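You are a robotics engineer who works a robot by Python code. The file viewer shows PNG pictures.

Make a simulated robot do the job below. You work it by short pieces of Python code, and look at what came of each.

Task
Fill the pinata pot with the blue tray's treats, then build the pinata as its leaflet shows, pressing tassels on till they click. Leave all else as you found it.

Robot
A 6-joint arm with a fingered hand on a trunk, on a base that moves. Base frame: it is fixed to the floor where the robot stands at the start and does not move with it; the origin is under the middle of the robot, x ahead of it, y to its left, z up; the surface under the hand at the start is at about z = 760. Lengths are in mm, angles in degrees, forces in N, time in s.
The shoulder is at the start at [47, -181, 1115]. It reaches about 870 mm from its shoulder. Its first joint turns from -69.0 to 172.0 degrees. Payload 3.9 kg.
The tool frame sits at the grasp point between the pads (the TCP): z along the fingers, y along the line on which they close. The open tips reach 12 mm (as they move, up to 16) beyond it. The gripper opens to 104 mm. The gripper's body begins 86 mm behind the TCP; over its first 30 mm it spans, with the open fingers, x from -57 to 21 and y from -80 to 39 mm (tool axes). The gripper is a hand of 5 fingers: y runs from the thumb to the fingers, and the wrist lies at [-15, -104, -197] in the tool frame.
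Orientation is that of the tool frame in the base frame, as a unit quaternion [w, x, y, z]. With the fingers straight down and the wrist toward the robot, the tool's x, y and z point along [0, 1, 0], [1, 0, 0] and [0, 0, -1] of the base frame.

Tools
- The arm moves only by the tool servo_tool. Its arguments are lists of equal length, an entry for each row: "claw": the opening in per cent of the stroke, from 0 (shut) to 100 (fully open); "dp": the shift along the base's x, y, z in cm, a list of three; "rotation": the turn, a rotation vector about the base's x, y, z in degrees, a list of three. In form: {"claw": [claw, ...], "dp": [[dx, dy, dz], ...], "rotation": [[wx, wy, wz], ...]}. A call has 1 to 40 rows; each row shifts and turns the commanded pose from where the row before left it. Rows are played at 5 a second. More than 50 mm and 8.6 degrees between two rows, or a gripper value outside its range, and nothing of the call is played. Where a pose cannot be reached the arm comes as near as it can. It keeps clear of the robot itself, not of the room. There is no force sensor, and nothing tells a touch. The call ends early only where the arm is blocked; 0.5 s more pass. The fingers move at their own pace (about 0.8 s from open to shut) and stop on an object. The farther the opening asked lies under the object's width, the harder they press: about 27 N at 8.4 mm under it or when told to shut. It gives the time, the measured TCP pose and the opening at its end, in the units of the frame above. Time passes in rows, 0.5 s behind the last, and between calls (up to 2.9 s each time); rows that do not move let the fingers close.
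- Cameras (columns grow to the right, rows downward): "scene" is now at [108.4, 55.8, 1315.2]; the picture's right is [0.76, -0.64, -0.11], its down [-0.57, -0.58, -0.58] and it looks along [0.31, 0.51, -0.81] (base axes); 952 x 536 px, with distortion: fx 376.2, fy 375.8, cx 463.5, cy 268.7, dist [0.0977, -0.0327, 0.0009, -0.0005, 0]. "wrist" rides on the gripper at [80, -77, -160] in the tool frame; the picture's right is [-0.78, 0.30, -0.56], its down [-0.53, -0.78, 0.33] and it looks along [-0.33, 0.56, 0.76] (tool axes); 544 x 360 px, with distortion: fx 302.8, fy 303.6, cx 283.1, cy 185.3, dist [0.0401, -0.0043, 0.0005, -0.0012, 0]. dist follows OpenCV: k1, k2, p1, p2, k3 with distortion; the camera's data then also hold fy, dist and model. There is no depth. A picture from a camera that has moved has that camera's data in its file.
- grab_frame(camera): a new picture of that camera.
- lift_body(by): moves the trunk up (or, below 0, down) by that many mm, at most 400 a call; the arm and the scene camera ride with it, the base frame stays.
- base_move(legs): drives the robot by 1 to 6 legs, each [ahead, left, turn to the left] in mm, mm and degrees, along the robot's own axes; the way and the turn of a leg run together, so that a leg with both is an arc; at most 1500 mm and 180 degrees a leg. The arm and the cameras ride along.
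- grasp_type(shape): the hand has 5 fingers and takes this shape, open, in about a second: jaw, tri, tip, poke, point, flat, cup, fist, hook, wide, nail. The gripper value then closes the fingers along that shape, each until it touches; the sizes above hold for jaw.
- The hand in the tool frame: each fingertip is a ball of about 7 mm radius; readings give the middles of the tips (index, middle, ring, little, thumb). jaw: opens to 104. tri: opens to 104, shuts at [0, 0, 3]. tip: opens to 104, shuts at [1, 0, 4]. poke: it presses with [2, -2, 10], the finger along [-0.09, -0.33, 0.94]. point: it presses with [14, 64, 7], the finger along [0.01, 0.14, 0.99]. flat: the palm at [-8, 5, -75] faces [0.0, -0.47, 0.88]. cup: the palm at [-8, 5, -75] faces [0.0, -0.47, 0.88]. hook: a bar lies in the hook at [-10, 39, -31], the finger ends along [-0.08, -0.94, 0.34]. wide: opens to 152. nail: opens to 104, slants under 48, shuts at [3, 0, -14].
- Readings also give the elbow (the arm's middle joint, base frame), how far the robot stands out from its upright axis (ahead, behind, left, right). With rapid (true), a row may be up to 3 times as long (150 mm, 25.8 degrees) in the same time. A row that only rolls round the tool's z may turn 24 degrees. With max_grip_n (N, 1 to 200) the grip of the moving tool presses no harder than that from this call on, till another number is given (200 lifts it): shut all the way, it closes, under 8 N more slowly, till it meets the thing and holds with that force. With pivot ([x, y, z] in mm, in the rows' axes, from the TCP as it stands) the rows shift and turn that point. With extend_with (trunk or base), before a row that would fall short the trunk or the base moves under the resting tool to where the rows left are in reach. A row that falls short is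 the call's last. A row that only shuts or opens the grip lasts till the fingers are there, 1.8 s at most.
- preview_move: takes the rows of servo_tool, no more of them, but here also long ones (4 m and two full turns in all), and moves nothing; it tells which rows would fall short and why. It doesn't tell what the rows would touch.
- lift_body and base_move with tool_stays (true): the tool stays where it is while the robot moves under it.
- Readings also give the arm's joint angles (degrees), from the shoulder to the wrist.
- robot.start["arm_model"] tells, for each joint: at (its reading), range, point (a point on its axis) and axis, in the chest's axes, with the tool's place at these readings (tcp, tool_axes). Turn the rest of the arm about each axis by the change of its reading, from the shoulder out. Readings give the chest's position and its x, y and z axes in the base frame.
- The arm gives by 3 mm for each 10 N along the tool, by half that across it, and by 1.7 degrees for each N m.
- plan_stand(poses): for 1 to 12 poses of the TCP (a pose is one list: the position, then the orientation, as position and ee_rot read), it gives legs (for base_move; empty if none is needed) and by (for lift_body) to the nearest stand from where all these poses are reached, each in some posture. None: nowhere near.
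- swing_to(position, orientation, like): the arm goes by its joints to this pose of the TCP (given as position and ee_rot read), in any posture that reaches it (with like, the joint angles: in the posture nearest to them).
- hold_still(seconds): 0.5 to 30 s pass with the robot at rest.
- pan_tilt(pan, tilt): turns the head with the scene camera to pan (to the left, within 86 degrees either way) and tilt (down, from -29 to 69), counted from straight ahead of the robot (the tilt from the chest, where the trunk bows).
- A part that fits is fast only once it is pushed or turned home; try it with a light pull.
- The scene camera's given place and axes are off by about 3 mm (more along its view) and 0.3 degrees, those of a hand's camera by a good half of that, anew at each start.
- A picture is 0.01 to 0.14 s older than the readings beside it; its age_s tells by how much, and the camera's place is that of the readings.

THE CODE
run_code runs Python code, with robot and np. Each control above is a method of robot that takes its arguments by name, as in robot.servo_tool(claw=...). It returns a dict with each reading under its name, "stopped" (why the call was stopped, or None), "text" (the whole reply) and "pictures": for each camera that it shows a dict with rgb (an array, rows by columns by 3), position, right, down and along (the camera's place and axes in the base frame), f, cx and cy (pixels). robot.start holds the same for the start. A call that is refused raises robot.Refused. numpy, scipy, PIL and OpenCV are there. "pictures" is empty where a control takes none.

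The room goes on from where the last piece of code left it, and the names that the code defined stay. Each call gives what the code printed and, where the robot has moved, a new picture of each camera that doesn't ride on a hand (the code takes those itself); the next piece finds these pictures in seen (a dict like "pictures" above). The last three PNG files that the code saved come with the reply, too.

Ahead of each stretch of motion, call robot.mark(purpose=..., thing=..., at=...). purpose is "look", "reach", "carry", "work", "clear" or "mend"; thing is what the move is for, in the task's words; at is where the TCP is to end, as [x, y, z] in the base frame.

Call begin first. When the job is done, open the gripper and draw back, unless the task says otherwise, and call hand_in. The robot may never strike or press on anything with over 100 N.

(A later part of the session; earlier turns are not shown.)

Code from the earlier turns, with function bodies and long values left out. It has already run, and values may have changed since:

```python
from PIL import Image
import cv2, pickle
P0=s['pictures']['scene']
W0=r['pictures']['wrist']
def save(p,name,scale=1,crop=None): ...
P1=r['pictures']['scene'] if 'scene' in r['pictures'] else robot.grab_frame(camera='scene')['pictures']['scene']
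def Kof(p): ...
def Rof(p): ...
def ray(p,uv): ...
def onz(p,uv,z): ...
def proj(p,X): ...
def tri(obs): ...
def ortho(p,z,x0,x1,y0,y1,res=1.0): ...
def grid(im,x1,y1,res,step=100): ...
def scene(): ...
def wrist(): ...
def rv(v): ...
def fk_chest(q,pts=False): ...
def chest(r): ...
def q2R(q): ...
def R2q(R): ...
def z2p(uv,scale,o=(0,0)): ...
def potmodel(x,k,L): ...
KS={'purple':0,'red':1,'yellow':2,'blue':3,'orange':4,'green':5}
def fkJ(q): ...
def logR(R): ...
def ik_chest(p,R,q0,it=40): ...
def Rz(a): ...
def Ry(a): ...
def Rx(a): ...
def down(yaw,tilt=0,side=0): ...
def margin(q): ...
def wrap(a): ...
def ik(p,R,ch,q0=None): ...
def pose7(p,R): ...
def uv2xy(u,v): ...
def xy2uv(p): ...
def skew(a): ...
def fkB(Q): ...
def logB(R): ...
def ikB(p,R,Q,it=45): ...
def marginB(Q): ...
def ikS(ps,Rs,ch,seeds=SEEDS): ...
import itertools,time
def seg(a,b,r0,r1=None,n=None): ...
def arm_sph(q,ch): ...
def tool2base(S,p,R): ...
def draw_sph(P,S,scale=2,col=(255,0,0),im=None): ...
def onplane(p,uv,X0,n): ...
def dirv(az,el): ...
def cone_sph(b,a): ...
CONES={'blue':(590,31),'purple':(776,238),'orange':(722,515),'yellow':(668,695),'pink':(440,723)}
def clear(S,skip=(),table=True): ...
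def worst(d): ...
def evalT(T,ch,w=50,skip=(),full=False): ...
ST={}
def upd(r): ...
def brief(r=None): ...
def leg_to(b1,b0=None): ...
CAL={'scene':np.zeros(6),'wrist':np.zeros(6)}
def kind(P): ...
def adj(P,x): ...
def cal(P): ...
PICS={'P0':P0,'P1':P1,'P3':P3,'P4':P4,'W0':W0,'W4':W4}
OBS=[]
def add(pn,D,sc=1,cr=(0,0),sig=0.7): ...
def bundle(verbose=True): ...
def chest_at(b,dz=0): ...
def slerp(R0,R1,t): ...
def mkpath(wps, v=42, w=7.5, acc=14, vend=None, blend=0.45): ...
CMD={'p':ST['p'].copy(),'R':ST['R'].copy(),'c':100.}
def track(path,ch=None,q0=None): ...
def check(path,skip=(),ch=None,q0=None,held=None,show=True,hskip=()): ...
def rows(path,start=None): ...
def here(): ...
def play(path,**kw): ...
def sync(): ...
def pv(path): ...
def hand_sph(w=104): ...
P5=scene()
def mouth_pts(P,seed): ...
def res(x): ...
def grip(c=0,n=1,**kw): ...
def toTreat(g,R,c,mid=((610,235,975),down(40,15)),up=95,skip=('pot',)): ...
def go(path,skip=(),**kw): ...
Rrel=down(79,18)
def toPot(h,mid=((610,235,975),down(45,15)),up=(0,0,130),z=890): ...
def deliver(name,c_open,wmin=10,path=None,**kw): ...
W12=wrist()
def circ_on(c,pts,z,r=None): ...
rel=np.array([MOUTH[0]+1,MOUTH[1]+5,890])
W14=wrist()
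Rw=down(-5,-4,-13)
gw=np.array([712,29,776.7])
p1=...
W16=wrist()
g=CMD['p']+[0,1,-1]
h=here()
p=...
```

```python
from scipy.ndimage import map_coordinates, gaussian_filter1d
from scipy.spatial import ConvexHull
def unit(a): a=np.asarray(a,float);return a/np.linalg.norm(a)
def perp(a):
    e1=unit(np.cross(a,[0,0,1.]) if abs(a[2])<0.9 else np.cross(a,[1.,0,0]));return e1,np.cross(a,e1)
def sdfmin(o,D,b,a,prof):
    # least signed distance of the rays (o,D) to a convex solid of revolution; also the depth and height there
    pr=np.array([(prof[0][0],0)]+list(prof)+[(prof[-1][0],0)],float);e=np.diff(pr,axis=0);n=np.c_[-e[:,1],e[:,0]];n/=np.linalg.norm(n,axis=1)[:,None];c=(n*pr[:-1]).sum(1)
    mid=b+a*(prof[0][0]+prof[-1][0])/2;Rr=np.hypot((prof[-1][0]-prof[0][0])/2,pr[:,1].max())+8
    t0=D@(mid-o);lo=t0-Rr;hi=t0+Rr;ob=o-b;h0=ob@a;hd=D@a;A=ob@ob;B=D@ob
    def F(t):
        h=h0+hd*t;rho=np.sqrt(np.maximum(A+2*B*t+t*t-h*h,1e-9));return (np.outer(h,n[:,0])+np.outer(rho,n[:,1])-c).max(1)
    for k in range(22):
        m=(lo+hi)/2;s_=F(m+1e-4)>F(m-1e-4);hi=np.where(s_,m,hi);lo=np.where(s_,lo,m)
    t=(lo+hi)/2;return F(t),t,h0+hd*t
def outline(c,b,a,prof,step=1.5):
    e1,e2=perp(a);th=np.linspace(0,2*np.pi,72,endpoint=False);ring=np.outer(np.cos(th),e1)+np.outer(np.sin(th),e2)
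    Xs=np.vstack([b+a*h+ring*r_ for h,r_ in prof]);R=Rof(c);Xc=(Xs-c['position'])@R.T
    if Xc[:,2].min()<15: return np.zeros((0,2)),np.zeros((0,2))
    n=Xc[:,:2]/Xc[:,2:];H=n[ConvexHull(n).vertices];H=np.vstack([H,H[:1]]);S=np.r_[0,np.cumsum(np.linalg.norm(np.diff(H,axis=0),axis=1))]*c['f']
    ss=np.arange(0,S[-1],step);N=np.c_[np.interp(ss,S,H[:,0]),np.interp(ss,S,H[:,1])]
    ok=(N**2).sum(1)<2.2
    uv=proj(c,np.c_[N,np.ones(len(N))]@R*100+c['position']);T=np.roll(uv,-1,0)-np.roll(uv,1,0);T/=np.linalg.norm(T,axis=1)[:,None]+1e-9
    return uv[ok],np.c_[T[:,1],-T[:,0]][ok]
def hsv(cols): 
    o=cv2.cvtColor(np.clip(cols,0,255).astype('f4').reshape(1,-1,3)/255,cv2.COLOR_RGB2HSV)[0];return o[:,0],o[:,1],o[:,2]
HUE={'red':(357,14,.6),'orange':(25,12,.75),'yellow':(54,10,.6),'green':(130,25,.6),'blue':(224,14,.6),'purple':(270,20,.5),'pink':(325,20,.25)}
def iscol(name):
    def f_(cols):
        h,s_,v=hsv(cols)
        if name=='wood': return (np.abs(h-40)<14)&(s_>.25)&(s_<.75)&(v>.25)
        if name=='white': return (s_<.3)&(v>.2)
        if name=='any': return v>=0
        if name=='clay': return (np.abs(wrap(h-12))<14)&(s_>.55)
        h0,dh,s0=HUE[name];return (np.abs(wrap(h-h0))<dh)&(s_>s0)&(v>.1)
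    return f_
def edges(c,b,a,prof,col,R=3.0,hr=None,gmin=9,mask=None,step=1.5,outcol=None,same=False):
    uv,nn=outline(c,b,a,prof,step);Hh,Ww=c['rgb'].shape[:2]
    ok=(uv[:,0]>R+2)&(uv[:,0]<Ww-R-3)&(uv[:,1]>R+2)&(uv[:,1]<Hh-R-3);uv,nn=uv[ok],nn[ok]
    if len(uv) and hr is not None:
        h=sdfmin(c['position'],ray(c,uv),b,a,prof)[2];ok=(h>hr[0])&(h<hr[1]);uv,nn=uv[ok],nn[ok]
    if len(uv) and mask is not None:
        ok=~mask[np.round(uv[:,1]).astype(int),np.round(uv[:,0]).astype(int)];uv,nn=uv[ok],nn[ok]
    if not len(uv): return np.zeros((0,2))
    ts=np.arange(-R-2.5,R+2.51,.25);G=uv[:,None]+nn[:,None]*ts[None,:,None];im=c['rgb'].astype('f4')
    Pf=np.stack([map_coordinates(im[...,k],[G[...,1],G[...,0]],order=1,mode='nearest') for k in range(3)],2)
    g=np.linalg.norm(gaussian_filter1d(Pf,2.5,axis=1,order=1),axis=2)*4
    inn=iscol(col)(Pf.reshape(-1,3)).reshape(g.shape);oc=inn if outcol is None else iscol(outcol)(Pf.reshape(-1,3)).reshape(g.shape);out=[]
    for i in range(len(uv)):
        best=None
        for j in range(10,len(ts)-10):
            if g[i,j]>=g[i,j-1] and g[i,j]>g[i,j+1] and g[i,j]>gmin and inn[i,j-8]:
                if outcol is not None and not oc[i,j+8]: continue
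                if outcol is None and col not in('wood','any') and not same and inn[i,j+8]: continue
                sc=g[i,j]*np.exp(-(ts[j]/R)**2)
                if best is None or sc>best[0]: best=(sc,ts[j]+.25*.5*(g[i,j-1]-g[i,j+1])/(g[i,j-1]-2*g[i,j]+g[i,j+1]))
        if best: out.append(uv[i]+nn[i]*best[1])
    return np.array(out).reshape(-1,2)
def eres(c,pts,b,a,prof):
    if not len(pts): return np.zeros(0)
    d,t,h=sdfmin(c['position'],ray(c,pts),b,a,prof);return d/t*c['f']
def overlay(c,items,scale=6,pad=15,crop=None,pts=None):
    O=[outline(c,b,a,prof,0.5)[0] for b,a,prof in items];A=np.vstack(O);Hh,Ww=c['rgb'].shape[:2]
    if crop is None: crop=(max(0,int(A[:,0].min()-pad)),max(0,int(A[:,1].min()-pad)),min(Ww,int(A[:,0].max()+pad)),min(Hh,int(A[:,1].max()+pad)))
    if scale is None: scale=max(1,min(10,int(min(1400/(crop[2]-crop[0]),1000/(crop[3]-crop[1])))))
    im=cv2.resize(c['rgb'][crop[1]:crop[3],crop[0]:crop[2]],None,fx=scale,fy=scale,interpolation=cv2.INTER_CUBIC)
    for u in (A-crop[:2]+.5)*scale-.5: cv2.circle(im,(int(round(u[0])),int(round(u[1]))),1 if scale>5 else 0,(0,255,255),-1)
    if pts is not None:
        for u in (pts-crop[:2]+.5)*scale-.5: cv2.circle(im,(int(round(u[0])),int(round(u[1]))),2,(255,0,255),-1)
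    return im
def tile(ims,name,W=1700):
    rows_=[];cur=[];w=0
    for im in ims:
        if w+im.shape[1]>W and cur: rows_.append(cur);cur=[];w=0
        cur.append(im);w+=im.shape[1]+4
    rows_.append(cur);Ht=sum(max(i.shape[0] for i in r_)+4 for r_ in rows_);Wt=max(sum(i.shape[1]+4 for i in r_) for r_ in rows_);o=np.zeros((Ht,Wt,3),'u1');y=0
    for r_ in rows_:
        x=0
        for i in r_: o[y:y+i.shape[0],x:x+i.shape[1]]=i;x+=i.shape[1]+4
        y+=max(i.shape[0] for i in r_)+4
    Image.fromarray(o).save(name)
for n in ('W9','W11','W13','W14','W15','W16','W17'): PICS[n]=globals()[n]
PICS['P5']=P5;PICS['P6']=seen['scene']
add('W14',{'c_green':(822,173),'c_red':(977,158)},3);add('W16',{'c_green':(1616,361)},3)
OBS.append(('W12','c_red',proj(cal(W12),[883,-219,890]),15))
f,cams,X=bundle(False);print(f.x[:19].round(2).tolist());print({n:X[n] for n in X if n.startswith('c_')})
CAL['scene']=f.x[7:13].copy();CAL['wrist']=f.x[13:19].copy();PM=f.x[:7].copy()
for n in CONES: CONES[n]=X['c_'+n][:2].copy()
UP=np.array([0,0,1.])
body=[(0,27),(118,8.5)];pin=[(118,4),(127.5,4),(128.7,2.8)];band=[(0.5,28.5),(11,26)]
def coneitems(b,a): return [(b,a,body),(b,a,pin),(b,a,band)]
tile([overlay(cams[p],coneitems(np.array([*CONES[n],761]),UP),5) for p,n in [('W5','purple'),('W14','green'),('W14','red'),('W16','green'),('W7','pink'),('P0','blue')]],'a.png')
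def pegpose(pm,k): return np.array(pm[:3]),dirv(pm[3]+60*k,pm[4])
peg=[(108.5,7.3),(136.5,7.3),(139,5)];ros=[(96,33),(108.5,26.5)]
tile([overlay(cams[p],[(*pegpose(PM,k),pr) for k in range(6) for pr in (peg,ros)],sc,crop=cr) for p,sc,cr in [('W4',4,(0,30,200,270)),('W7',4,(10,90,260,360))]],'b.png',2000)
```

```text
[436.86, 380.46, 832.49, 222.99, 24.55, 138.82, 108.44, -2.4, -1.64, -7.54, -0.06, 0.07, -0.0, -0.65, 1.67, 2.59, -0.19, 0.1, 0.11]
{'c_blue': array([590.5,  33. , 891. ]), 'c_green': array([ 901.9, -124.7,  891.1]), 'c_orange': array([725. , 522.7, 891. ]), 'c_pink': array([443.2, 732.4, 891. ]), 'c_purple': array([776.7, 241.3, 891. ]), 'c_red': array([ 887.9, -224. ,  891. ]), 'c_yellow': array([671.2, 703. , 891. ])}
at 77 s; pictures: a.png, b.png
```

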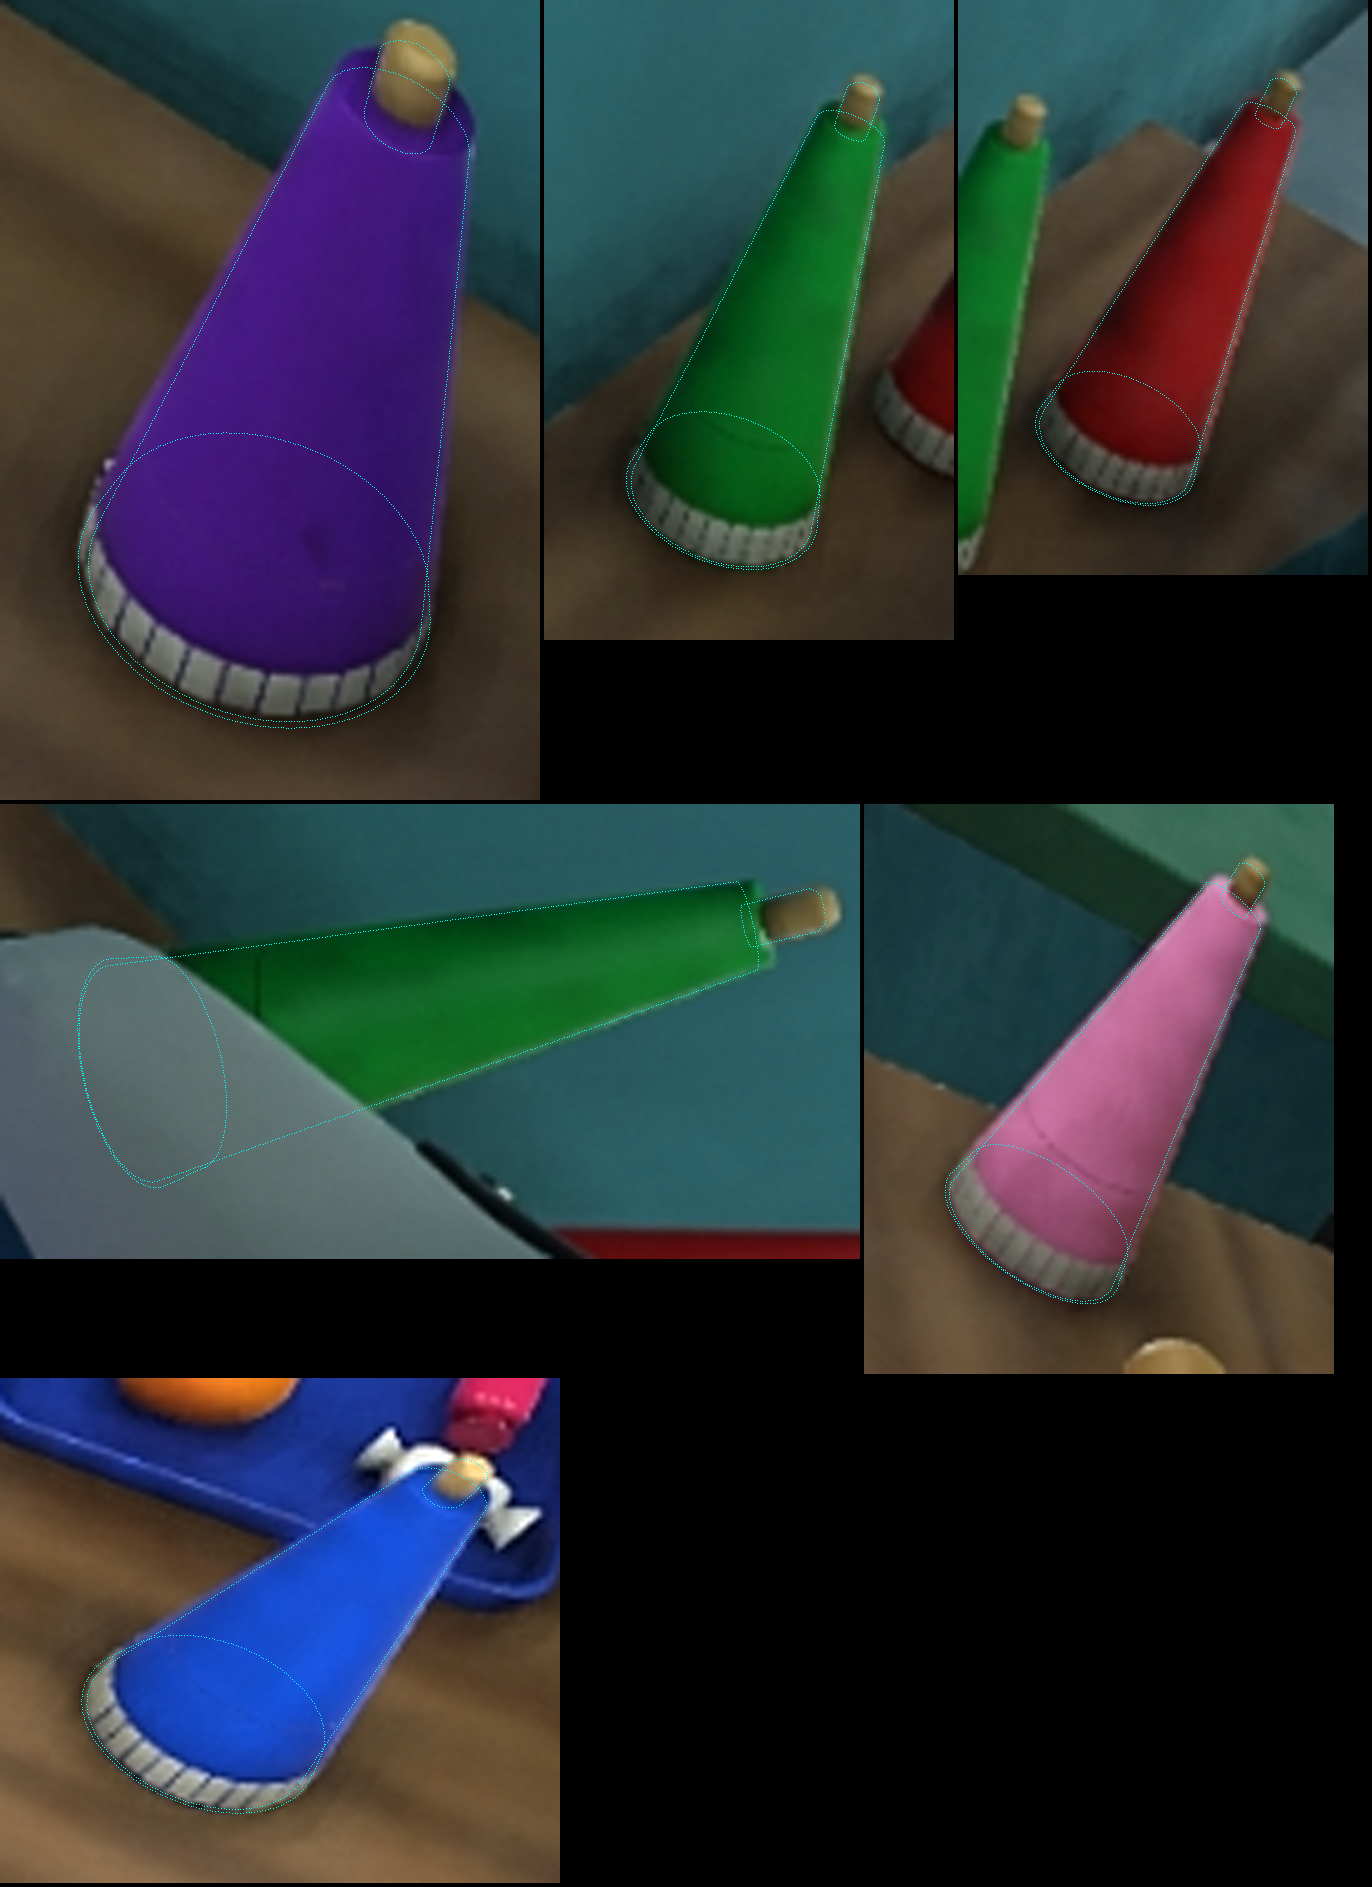

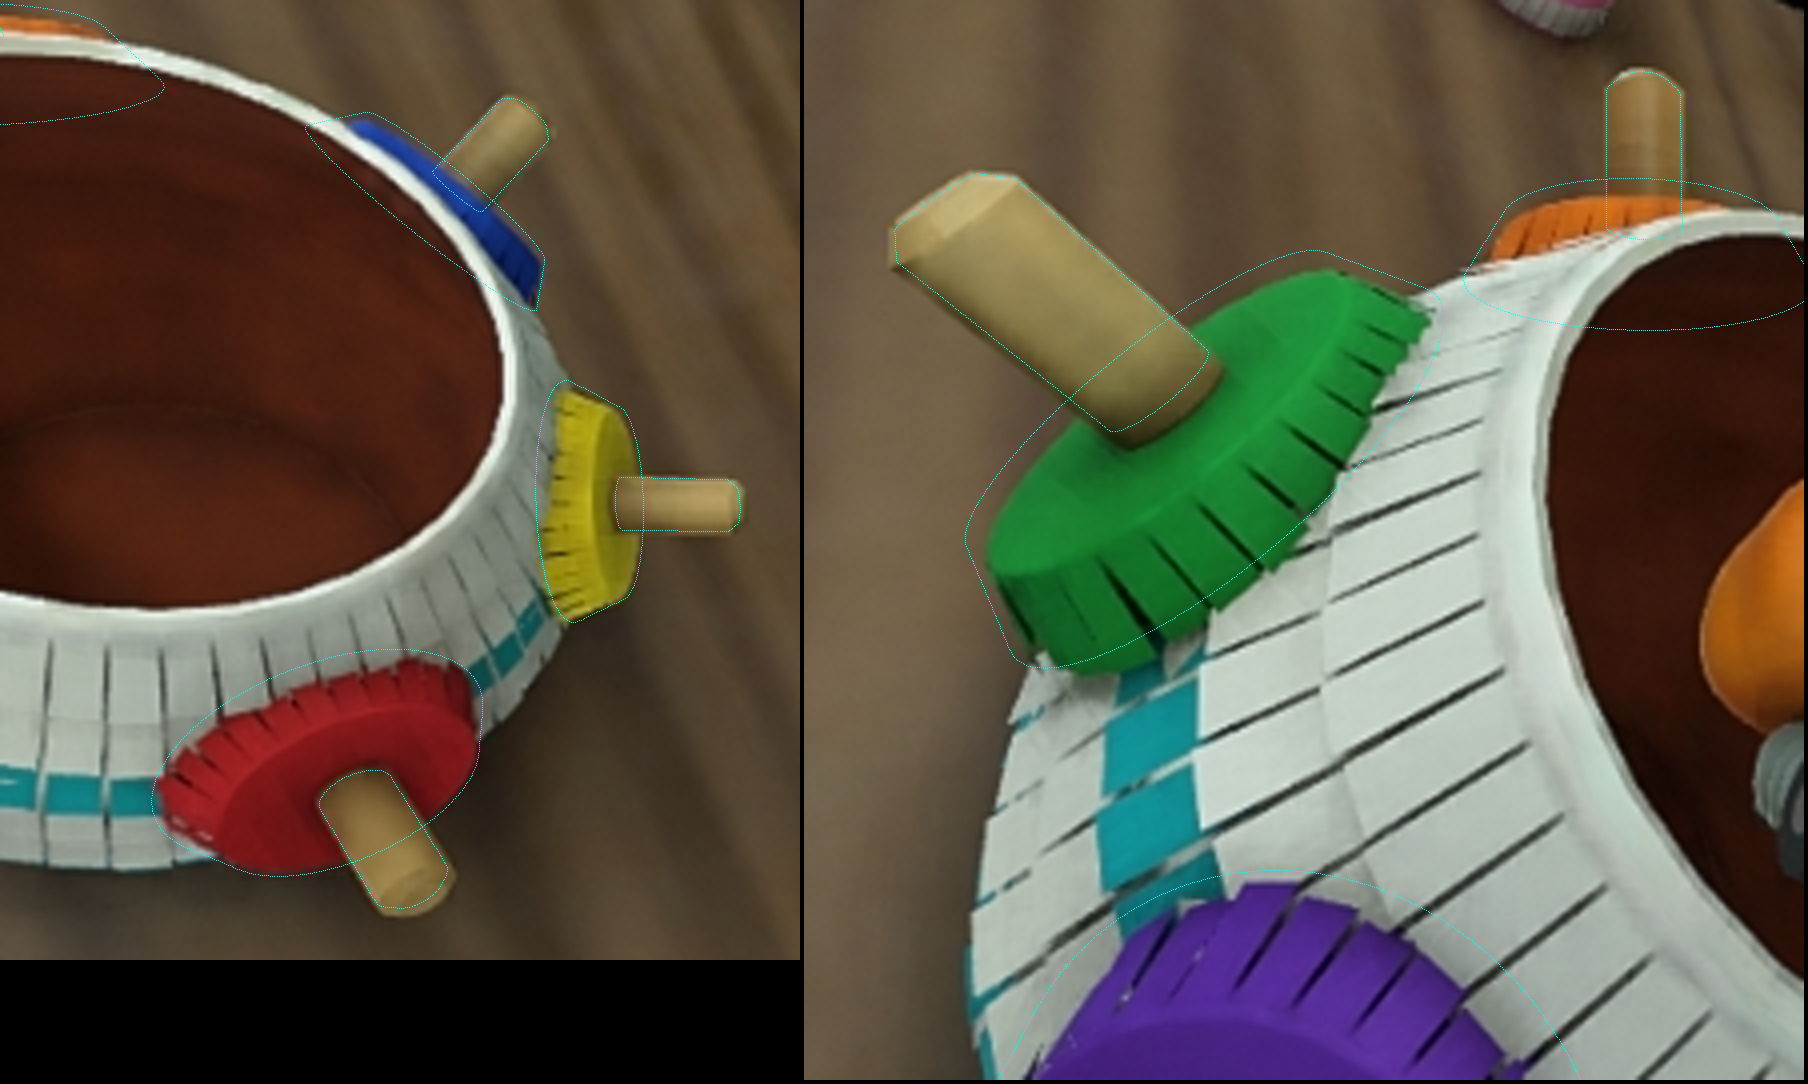

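```python
TH=np.linspace(0,2*np.pi,72,endpoint=False)
def outline2(c,b,a,prof,step=1.5):
    e1,e2=perp(a);ring=np.outer(np.cos(TH),e1)+np.outer(np.sin(TH),e2)
    Xs=np.vstack([b+a*h+ring*r_ for h,r_ in prof]);R=Rof(c);Xc=(Xs-c['position'])@R.T
    if Xc[:,2].min()<15: return np.zeros((0,2)),np.zeros((0,2)),np.zeros(0)
    n=Xc[:,:2]/Xc[:,2:];v=ConvexHull(n).vertices;v=np.r_[v,v[0]];H=n[v];S=np.r_[0,np.cumsum(np.linalg.norm(np.diff(H,axis=0),axis=1))]*c['f']
    ss=np.arange(0,S[-1],step);N=np.c_[np.interp(ss,S,H[:,0]),np.interp(ss,S,H[:,1])]
    si=np.interp(ss,S,(v//72)/Xc[v,2])/np.interp(ss,S,1/Xc[v,2]);ok=(N**2).sum(1)<2.2
    if len(N)<4: return np.zeros((0,2)),np.zeros((0,2)),np.zeros(0)
    uv=proj(c,np.c_[N,np.ones(len(N))]@R*100+c['position']);T=np.roll(uv,-1,0)-np.roll(uv,1,0);T/=np.linalg.norm(T,axis=1)[:,None]+1e-9
    return uv[ok],np.c_[T[:,1],-T[:,0]][ok],si[ok]
def handmask(grow=0):
    m=np.zeros((360,544),'u1')
    cv2.fillPoly(m,[(np.array([(1040,400),(1100,365),(1200,365),(1632,670),(1632,1080),(1250,1080),(1170,900),(1030,520)])/3).astype('i4')],1)
    return m>0
HM=handmask()
def detect(c,b,a,prof,col,outcol=None,R=3.,sr=None,gmin=7,mask=None,step=1.5,flip=False):
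    uv,nn,si=outline2(c,b,a,prof,step);Hh,Ww=c['rgb'].shape[:2]
    ok=(uv[:,0]>4)&(uv[:,0]<Ww-5)&(uv[:,1]>4)&(uv[:,1]<Hh-5)
    if sr is not None: ok&=(si>=sr[0])&(si<=sr[1])
    uv,nn,si=uv[ok],nn[ok],si[ok]
    for m in ([HM] if Ww<600 else [])+([mask] if mask is not None else []):
        ok=~m[np.round(uv[:,1]).astype(int),np.round(uv[:,0]).astype(int)];uv,nn,si=uv[ok],nn[ok],si[ok]
    if not len(uv): return None
    ts=np.arange(-R-2.5,R+2.51,.25);G=uv[:,None]+nn[:,None]*ts[None,:,None];im=c['rgb']
    Pf=np.stack([map_coordinates(im[...,k].astype('f4'),[G[...,1],G[...,0]],order=1,mode='nearest') for k in range(3)],2)
    g=np.linalg.norm(gaussian_filter1d(Pf,2.5,axis=1,order=1),axis=2)*4;F=Pf.reshape(-1,3)
    inn=iscol(col)(F).reshape(g.shape);oc=(~inn if col not in('wood','any') else np.ones_like(inn)) if outcol is None else iscol(outcol)(F).reshape(g.shape)
    pk=(g>=np.roll(g,1,1))&(g>np.roll(g,-1,1))&(g>gmin)&np.roll(inn,7,1)&np.roll(oc,-8,1);pk[:,:10]=False;pk[:,-10:]=False
    sc=np.where(pk,g*np.exp(-(ts/R)**2),0);j=sc.argmax(1);i=np.nonzero(sc.max(1)>0)[0];j=j[i]
    if len(i)<4: return None
    t=ts[j]+.125*(g[i,j-1]-g[i,j+1])/(g[i,j-1]-2*g[i,j]+g[i,j+1]);pts=uv[i]+nn[i]*t[:,None];nn=nn[i]
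    Rc=Rof(c);d=ray(c,pts)@Rc.T;d2=ray(c,pts+np.c_[-nn[:,1],nn[:,0]]*.5)@Rc.T;d3=ray(c,pts+nn*.5)@Rc.T
    N=np.cross(d,d2);N/=np.linalg.norm(N,axis=1)[:,None];k=((d3-d)*N).sum(1);N*=np.sign(k)[:,None]
    return {'pts':pts,'N':N,'s':si[i],'k':0.5/np.abs(k)}
def eres2(o,Rc,E,b,a,prof):
    pr=np.array(prof,float);ix=np.arange(len(pr));h=np.interp(E['s'],ix,pr[:,0]);r_=np.interp(E['s'],ix,pr[:,1]);N=E['N']@Rc;Pc=b+np.outer(h,a)-o
    return ((N*Pc).sum(1)+r_*np.sqrt(np.maximum(1-(N@a)**2,0)))/np.linalg.norm(Pc,axis=1)*E['k']
class Fit:
    def __init__(S): S.v={};S.m={};S.sg={};S.T=[];S.pics={};S.R0={}
    def par(S,n,v,sg,m=None): S.v[n]=np.array(v,float).ravel();S.m[n]=S.v[n].copy() if m is None else np.array(m,float).ravel();S.sg[n]=np.broadcast_to(np.array(sg,float),S.v[n].shape).copy()
    def pic(S,n,P,sg=(.55,.55,.55,.09,.09,.09)):
        S.pics[n]=P;S.R0[n]=Rof(P)
        if n not in S.v: S.par(n,np.zeros(6),sg)
    def pose(S,n,v=None):
        v=v or S.v;x=v[kind(S.pics[n])]+v[n];R=S.R0[n];return S.pics[n]['position']+R.T@x[:3],rv(np.radians(x[3:]))@R
    def cam(S,n): return adj(S.pics[n],S.v[kind(S.pics[n])]+S.v[n])
    def term(S,pic,deps,fn,col,tag='',sig=.45,**kw): S.T.append({'pic':pic,'deps':list(deps),'fn':fn,'col':col,'kw':kw,'E':None,'tag':tag,'sig':sig})
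    def point(S,pic,deps,fn,uv,sig=.7,tag=''): S.T.append({'pic':pic,'deps':list(deps),'fn':fn,'uv':np.array(uv,float),'tag':tag,'sig':sig,'E':1})
    def detect(S,R=3,T=None):
        for t in T or S.T:
            if 'uv' not in t: t['E']=detect(S.cam(t['pic']),*t['fn'](S.v),t['col'],R=R,**t['kw'])
    def res(S,t,v):
        o,Rc=S.pose(t['pic'],v)
        if 'uv' in t: return proj({**S.pics[t['pic']],'position':o,'right':Rc[0],'down':Rc[1],'along':Rc[2]},t['fn'](v))-t['uv']
        return eres2(o,Rc,t['E'],*t['fn'](v))
    def solve(S,it=4,free=None,T=None,cs=.7):
        T=[t for t in (T or S.T) if t['E'] is not None]
        names=sorted({d for t in T for d in t['deps']+[t['pic'],kind(S.pics[t['pic']])] if free is None or d in free});off=dict(zip(names,np.r_[0,np.cumsum([len(S.v[n]) for n in names])]));n=sum(len(S.v[k]) for k in names)
        for _ in range(it):
            H=np.diag(np.concatenate([1/S.sg[k]**2 for k in names]));g=np.concatenate([(S.v[k]-S.m[k])/S.sg[k]**2 for k in names])
            for t in T:
                r0=S.res(t,S.v);J=[];ix=[]
                for d in t['deps']+[t['pic'],kind(S.pics[t['pic']])]:
                    if d not in off: continue
                    for i in range(len(S.v[d])):
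                        v=dict(S.v);v[d]=S.v[d].copy();v[d][i]+=1e-3;J.append((S.res(t,v)-r0)/1e-3);ix.append(off[d]+i)
                if not J: continue
                J=np.array(J).T
                if 'uv' in t: w=1/(1+(r0/(2.5*t['sig']))**2)/t['sig']**2;W=np.diag(w)
                else:
                    w=1/(1+((r0-np.clip(np.median(r0),-.5,.5))/cs)**2)**2/(t['sig']**2*max(2.,len(r0)/25));W=np.diag(w)-np.outer(w,w)/(w.sum()+1/.25**2)
                H[np.ix_(ix,ix)]+=J.T@W@J;g[ix]+=J.T@W@r0;t['r']=r0
            dx=-np.linalg.solve(H,g)
            for k in names: S.v[k]=S.v[k]+dx[off[k]:off[k]+len(S.v[k])]
        S.C=np.linalg.inv(H);S.off=off
    def sd(S,k): return np.sqrt(np.diag(S.C)[S.off[k]:S.off[k]+len(S.v[k])])
    def show(S,*ks):
        for k in ks: print(k,S.v[k].round(2).tolist(),'+-',S.sd(k).round(2).tolist() if k in S.off else '')
    def view(S,pic,tags=None,scale=None,crop=None,pad=12):
        T=[t for t in S.T if t['pic']==pic and 'uv' not in t and (tags is None or any(t['tag'].startswith(x) for x in tags))]
        pts=[t['E']['pts'] for t in T if t['E'] is not None]
        return overlay(S.cam(pic),[t['fn'](S.v) for t in T],scale,pad,crop,np.vstack(pts) if pts else None)
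F=Fit()
F.par('scene',CAL['scene'],[3,3,6,.3,.3,.3],np.zeros(6));F.par('wrist',CAL['wrist'],[1.7,1.7,3,.17,.17,.17],np.zeros(6))
for n,P in PICS.items(): F.pic(n,P)
F.par('tz',[761.5],3);F.par('cs',[27.3,8.5,120,4,131.5,11,26],3);F.par('pot',[436.9,380.5,832.5,223],10);F.par('el',[24.6],3);F.par('ps',[7.7,106.5,139.5],3);F.par('mo',[916-832.5,62],3)
for n in CONES: F.par('c_'+n,CONES[n],20)
def cbody(v): c=v['cs'];return [(0,c[0]),(c[2],c[1])]
def cpin(v): c=v['cs'];return [(c[2],c[3]),(c[4]-1.2,c[3]),(c[4],c[3]-1.2)]
def cband(v): c=v['cs'];return [(c[5],c[6])]
def cone_terms(F,pic,name,deps,pose,tag=None,mask=None,sr=(.12,1.)):
    tag=tag or 'cone_'+name
    F.term(pic,deps+['cs'],lambda v:(*pose(v),cbody(v)),name,tag,sr=sr,mask=mask)
    F.term(pic,deps+['cs'],lambda v:(*pose(v),cband(v)),name,tag,outcol='white',mask=mask)
    F.term(pic,deps+['cs'],lambda v:(*pose(v),cpin(v)),'wood',tag,sr=(.15,2),mask=mask,step=1.)
def stand(n): return lambda v:(np.r_[v['c_'+n],v['tz']],UP)
VIS={'P0':['pink','yellow','orange','purple','blue'],'P1':['orange','purple','blue'],'P3':['pink','yellow','orange'],'P4':['pink','yellow','orange'],'P6':['pink','yellow','orange','purple','blue'],'W4':['orange','purple'],'W5':['purple'],'W6':['purple'],'W8':['purple'],'W7':['pink','yellow'],'W9':['pink','yellow'],'W11':['pink'],'W15':['pink'],'W17':['pink'],'W12':['green','red'],'W13':['green','red'],'W14':['green','red'],'W16':['green']}
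for p,ns in VIS.items():
    for n in ns: cone_terms(F,p,n,['c_'+n,'tz'],stand(n))
def pegf(k,key='pot'): return lambda v:(v[key][:3],dirv(v[key][3]+60*k,v['el'][0]))
def pprof(v): p=v['ps'];return [(p[1],p[0]),(p[2]-2.5,p[0]),(p[2],p[0]-2.3)]
def peg_terms(F,pic,names,key='pot',mouth=True,mask=None):
    for n in names:
        pf=pegf(KS[n],key);c=F.cam(pic);b,a=pf(F.v);facing=(c['position']-(b+a*107))@a
        F.term(pic,[key,'el','ps'],lambda v,pf=pf:(*pf(v),pprof(v)),'wood','peg_'+n,sr=(0 if facing>10 else .5,2),step=1.,mask=mask)
    if mouth: F.term(pic,[key,'mo'],lambda v:(v[key][:3],UP,[tuple(v['mo'])]),'clay','peg_mouth',outcol='white',step=3,mask=mask)
allp=list(KS)
for p,ns in {'P0':allp,'P1':['purple','red','yellow'],'P3':allp,'P4':allp,'W4':['red','yellow','blue'],'W7':['green','orange'],'W9':['green','orange'],'W11':['green','orange'],'W15':['green','orange'],'W17':['green','orange']}.items(): peg_terms(F,p,ns)
for n in X:
    if not(n[0] in 'TB' and n[1:] in KS) and not n.startswith('c_') and n not in('tBL',):
        F.par('x'+n,X[n],50)
        for p,m,uv,sg in OBS:
            if m==n: F.point(p,['x'+n],lambda v,n=n:v['x'+n],uv,sg*1.3)
t=time.time()
for R_ in (4,3,2): F.detect(R_);F.solve(3)
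F.show('scene','wrist','tz','cs','pot','el','ps','mo',*['c_'+n for n in CONES],*PICS);print(time.time()-t)
tile([F.view('W5',['cone_purple'],5),F.view('W14',['cone'],5),F.view('W16',['cone'],5),F.view('P0',['cone_blue'],5)],'a.png')
tile([F.view('W4',['peg'],4,(0,30,200,270)),F.view('W7',['peg'],4,(10,90,260,360)),F.view('P4',['peg'],7)],'b.png',2000)
```

```text
scene [-1.58, -0.4, -6.23, -0.09, 0.06, 0.03] +- [0.52, 0.78, 0.71, 0.05, 0.06, 0.06]
wrist [-1.74, 1.79, 2.38, -0.18, -0.1, 0.14] +- [0.67, 0.43, 0.76, 0.05, 0.05, 0.05]
tz [761.94] +- [1.69]
cs [28.92, 8.03, 119.0, 3.84, 129.44, 13.73, 26.43] +- [0.28, 0.08, 1.52, 0.08, 1.51, 1.54, 0.12]
pot [437.28, 379.97, 830.1, 223.04] +- [0.53, 0.5, 1.15, 0.06]
el [24.78] +- [0.21]
ps [7.86, 108.05, 140.97] +- [0.04, 0.27, 0.28]
mo [87.03, 62.73] +- [0.52, 0.11]
c_blue [590.56, 32.41] +- [0.67, 0.39]
c_purple [777.53, 241.82] +- [0.71, 0.53]
c_orange [726.74, 523.52] +- [0.91, 0.78]
c_yellow [673.1, 703.94] +- [1.03, 1.04]
c_pink [443.58, 731.19] +- [0.81, 1.03]
c_green [901.08, -123.52] +- [0.89, 0.97]
c_red [887.27, -224.14] +- [0.95, 1.29]
P0 [-0.1, -0.02, 0.27, -0.02, -0.02, 0.01] +- [0.4, 0.43, 0.38, 0.05, 0.05, 0.05]
P1 [0.23, -0.51, -0.16, -0.0, 0.03, -0.03] +- [0.45, 0.45, 0.43, 0.05, 0.05, 0.05]
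P3 [-0.27, 0.42, -0.07, 0.02, 0.01, 0.0] +- [0.44, 0.46, 0.43, 0.05, 0.05, 0.06]
P4 [0.07, 0.13, -0.11, -0.01, -0.02, 0.03] +- [0.43, 0.46, 0.43, 0.05, 0.05, 0.05]
W0 [-0.08, -0.24, 0.02, -0.03, 0.01, -0.03] +- [0.52, 0.49, 0.55, 0.08, 0.08, 0.08]
W4 [-0.12, 0.53, -0.23, 0.0, 0.03, 0.06] +- [0.4, 0.38, 0.33, 0.05, 0.06, 0.06]
W5 [-0.57, -0.24, -0.19, -0.03, -0.04, 0.05] +- [0.35, 0.41, 0.41, 0.07, 0.06, 0.07]
W8 [0.45, 0.43, -0.2, 0.03, 0.01, -0.02] +- [0.36, 0.35, 0.41, 0.08, 0.07, 0.08]
W6 [-0.32, 0.22, 0.3, 0.03, 0.02, 0.02] +- [0.38, 0.4, 0.46, 0.08, 0.08, 0.08]
W7 [0.14, 0.34, 0.14, 0.06, -0.07, 0.05] +- [0.25, 0.24, 0.25, 0.04, 0.05, 0.05]
W10 [0.37, 0.08, 0.11, -0.0, -0.02, 0.01] +- [0.47, 0.47, 0.52, 0.09, 0.09, 0.09]
W12 [0.25, -0.71, -0.69, -0.17, -0.02, -0.06] +- [0.44, 0.45, 0.49, 0.07, 0.07, 0.08]
W9 [-0.64, -0.04, 0.39, 0.01, 0.05, -0.08] +- [0.25, 0.24, 0.25, 0.04, 0.05, 0.05]
W11 [-0.94, 0.16, 0.01, 0.04, -0.01, -0.0] +- [0.25, 0.26, 0.26, 0.05, 0.05, 0.05]
W13 [0.16, -0.02, -0.39, -0.03, -0.02, -0.04] +- [0.44, 0.46, 0.5, 0.07, 0.07, 0.08]
W14 [0.08, 0.16, 0.14, 0.01, 0.01, -0.01] +- [0.44, 0.47, 0.5, 0.07, 0.07, 0.08]
W15 [0.62, -0.45, 1.35, -0.02, -0.01, 0.04] +- [0.26, 0.26, 0.28, 0.05, 0.05, 0.05]
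W16 [-0.48, 0.03, 0.38, 0.04, 0.1, 0.04] +- [0.49, 0.48, 0.51, 0.08, 0.07, 0.08]
W17 [0.89, -0.04, -1.08, 0.01, -0.07, -0.0] +- [0.25, 0.26, 0.26, 0.05, 0.05, 0.05]
P5 [0.0, 0.0, 0.0, 0.0, 0.0, 0.0] +- 
P6 [0.03, -0.02, 0.03, 0.0, -0.0, -0.01] +- [0.51, 0.51, 0.39, 0.05, 0.05, 0.05]
10.217046022415161
at 77 s; pictures: a.png, b.png
```

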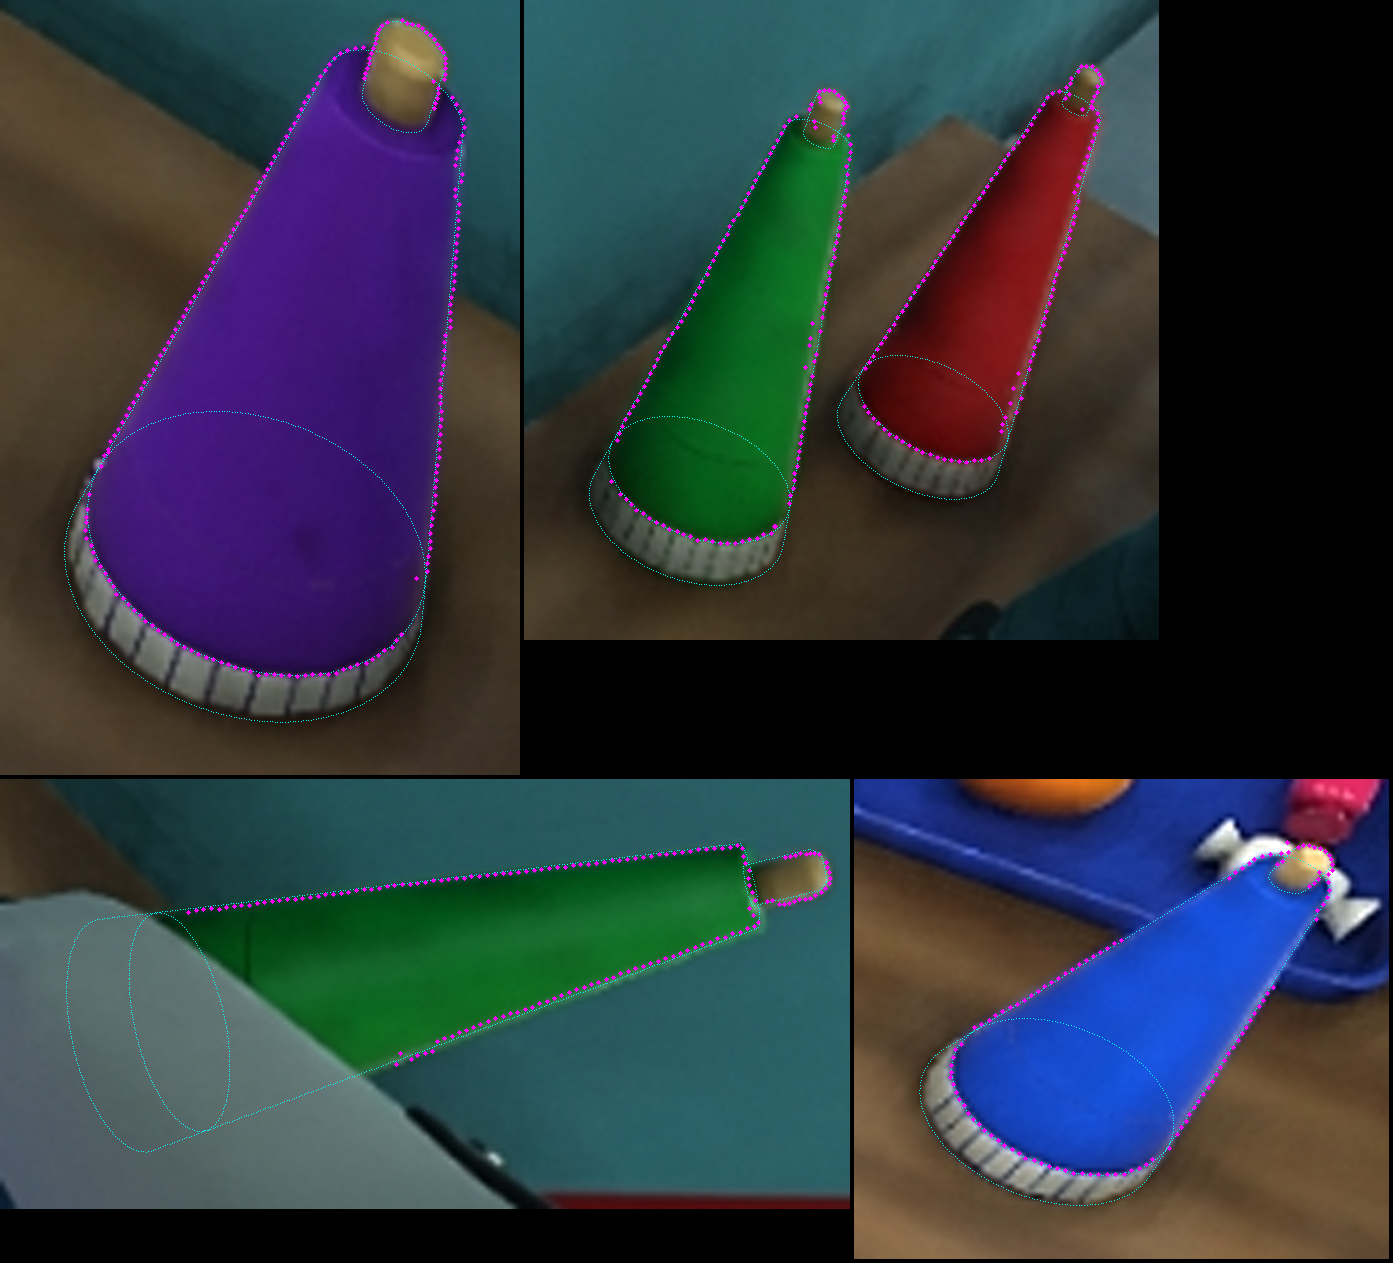

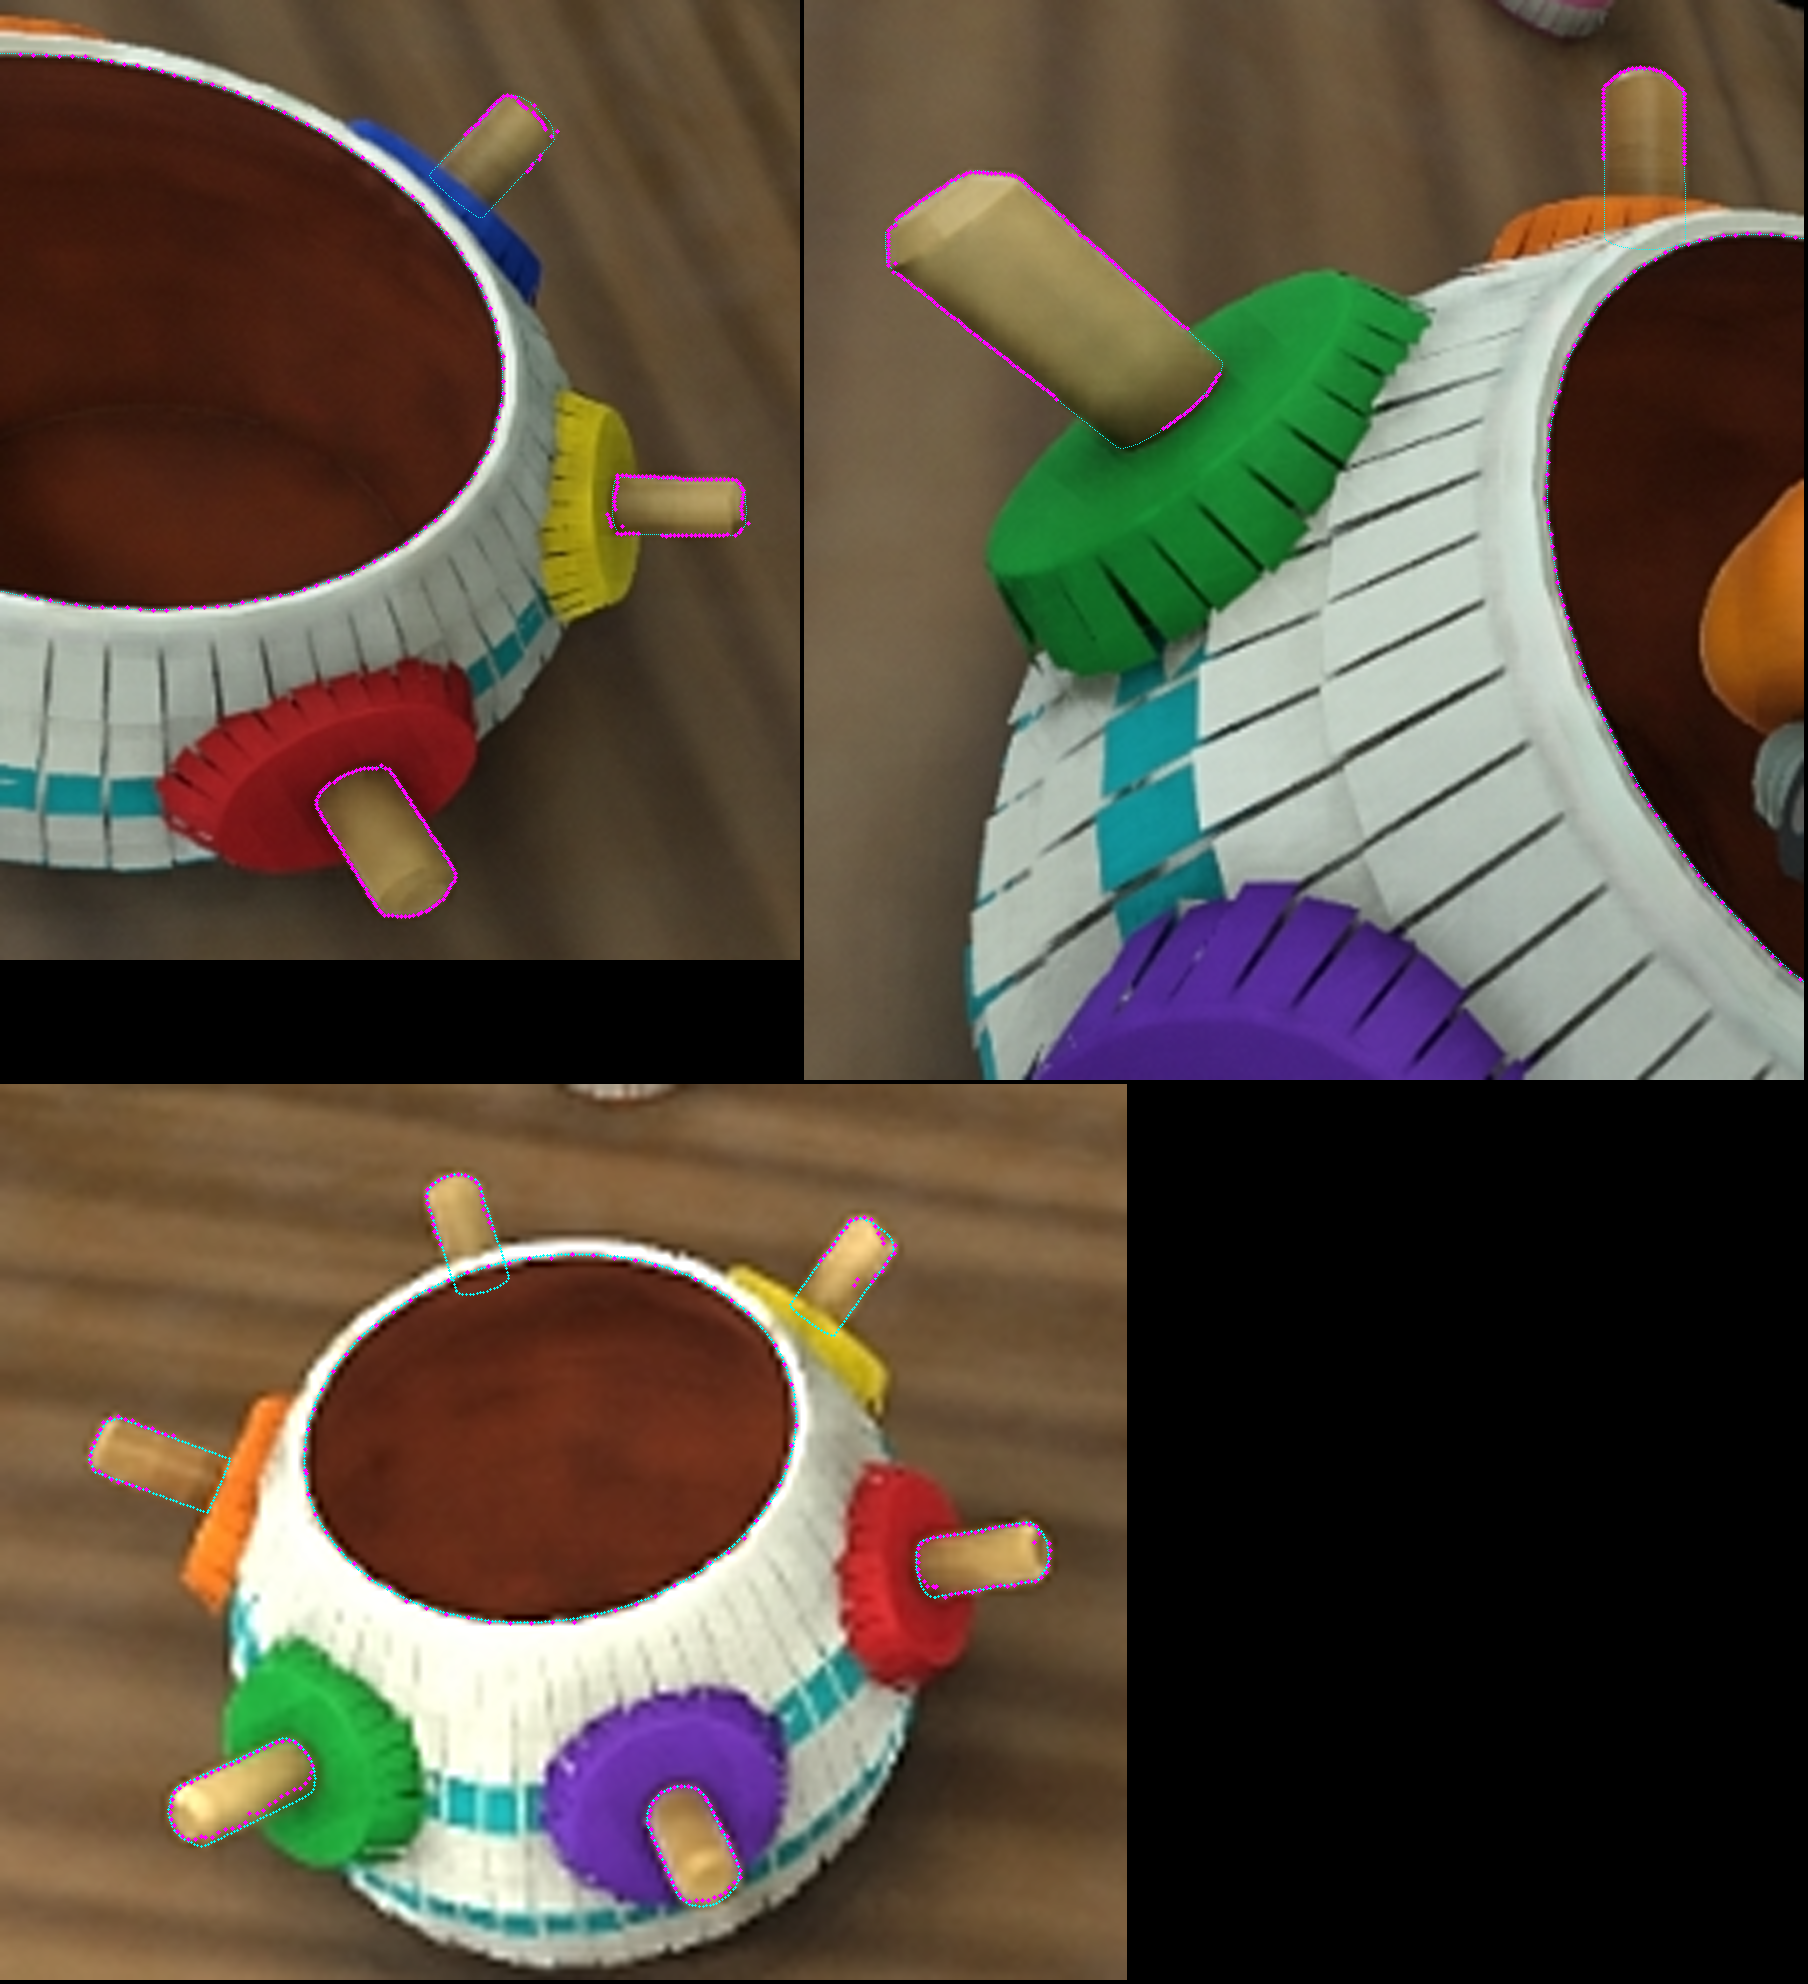

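```python
def crop(P,cr,sc): return cv2.resize(P['rgb'][cr[1]:cr[3],cr[0]:cr[2]],None,fx=sc,fy=sc,interpolation=cv2.INTER_CUBIC)
tile([crop(P0,(660,350,820,490),6),crop(P1,(365,315,475,420),7),crop(PICS['P6'],(545,350,645,445),7),crop(W0,(235,0,340,80),7)],'a.png',1800)
```

```text
at 77 s; pictures: a.png
```

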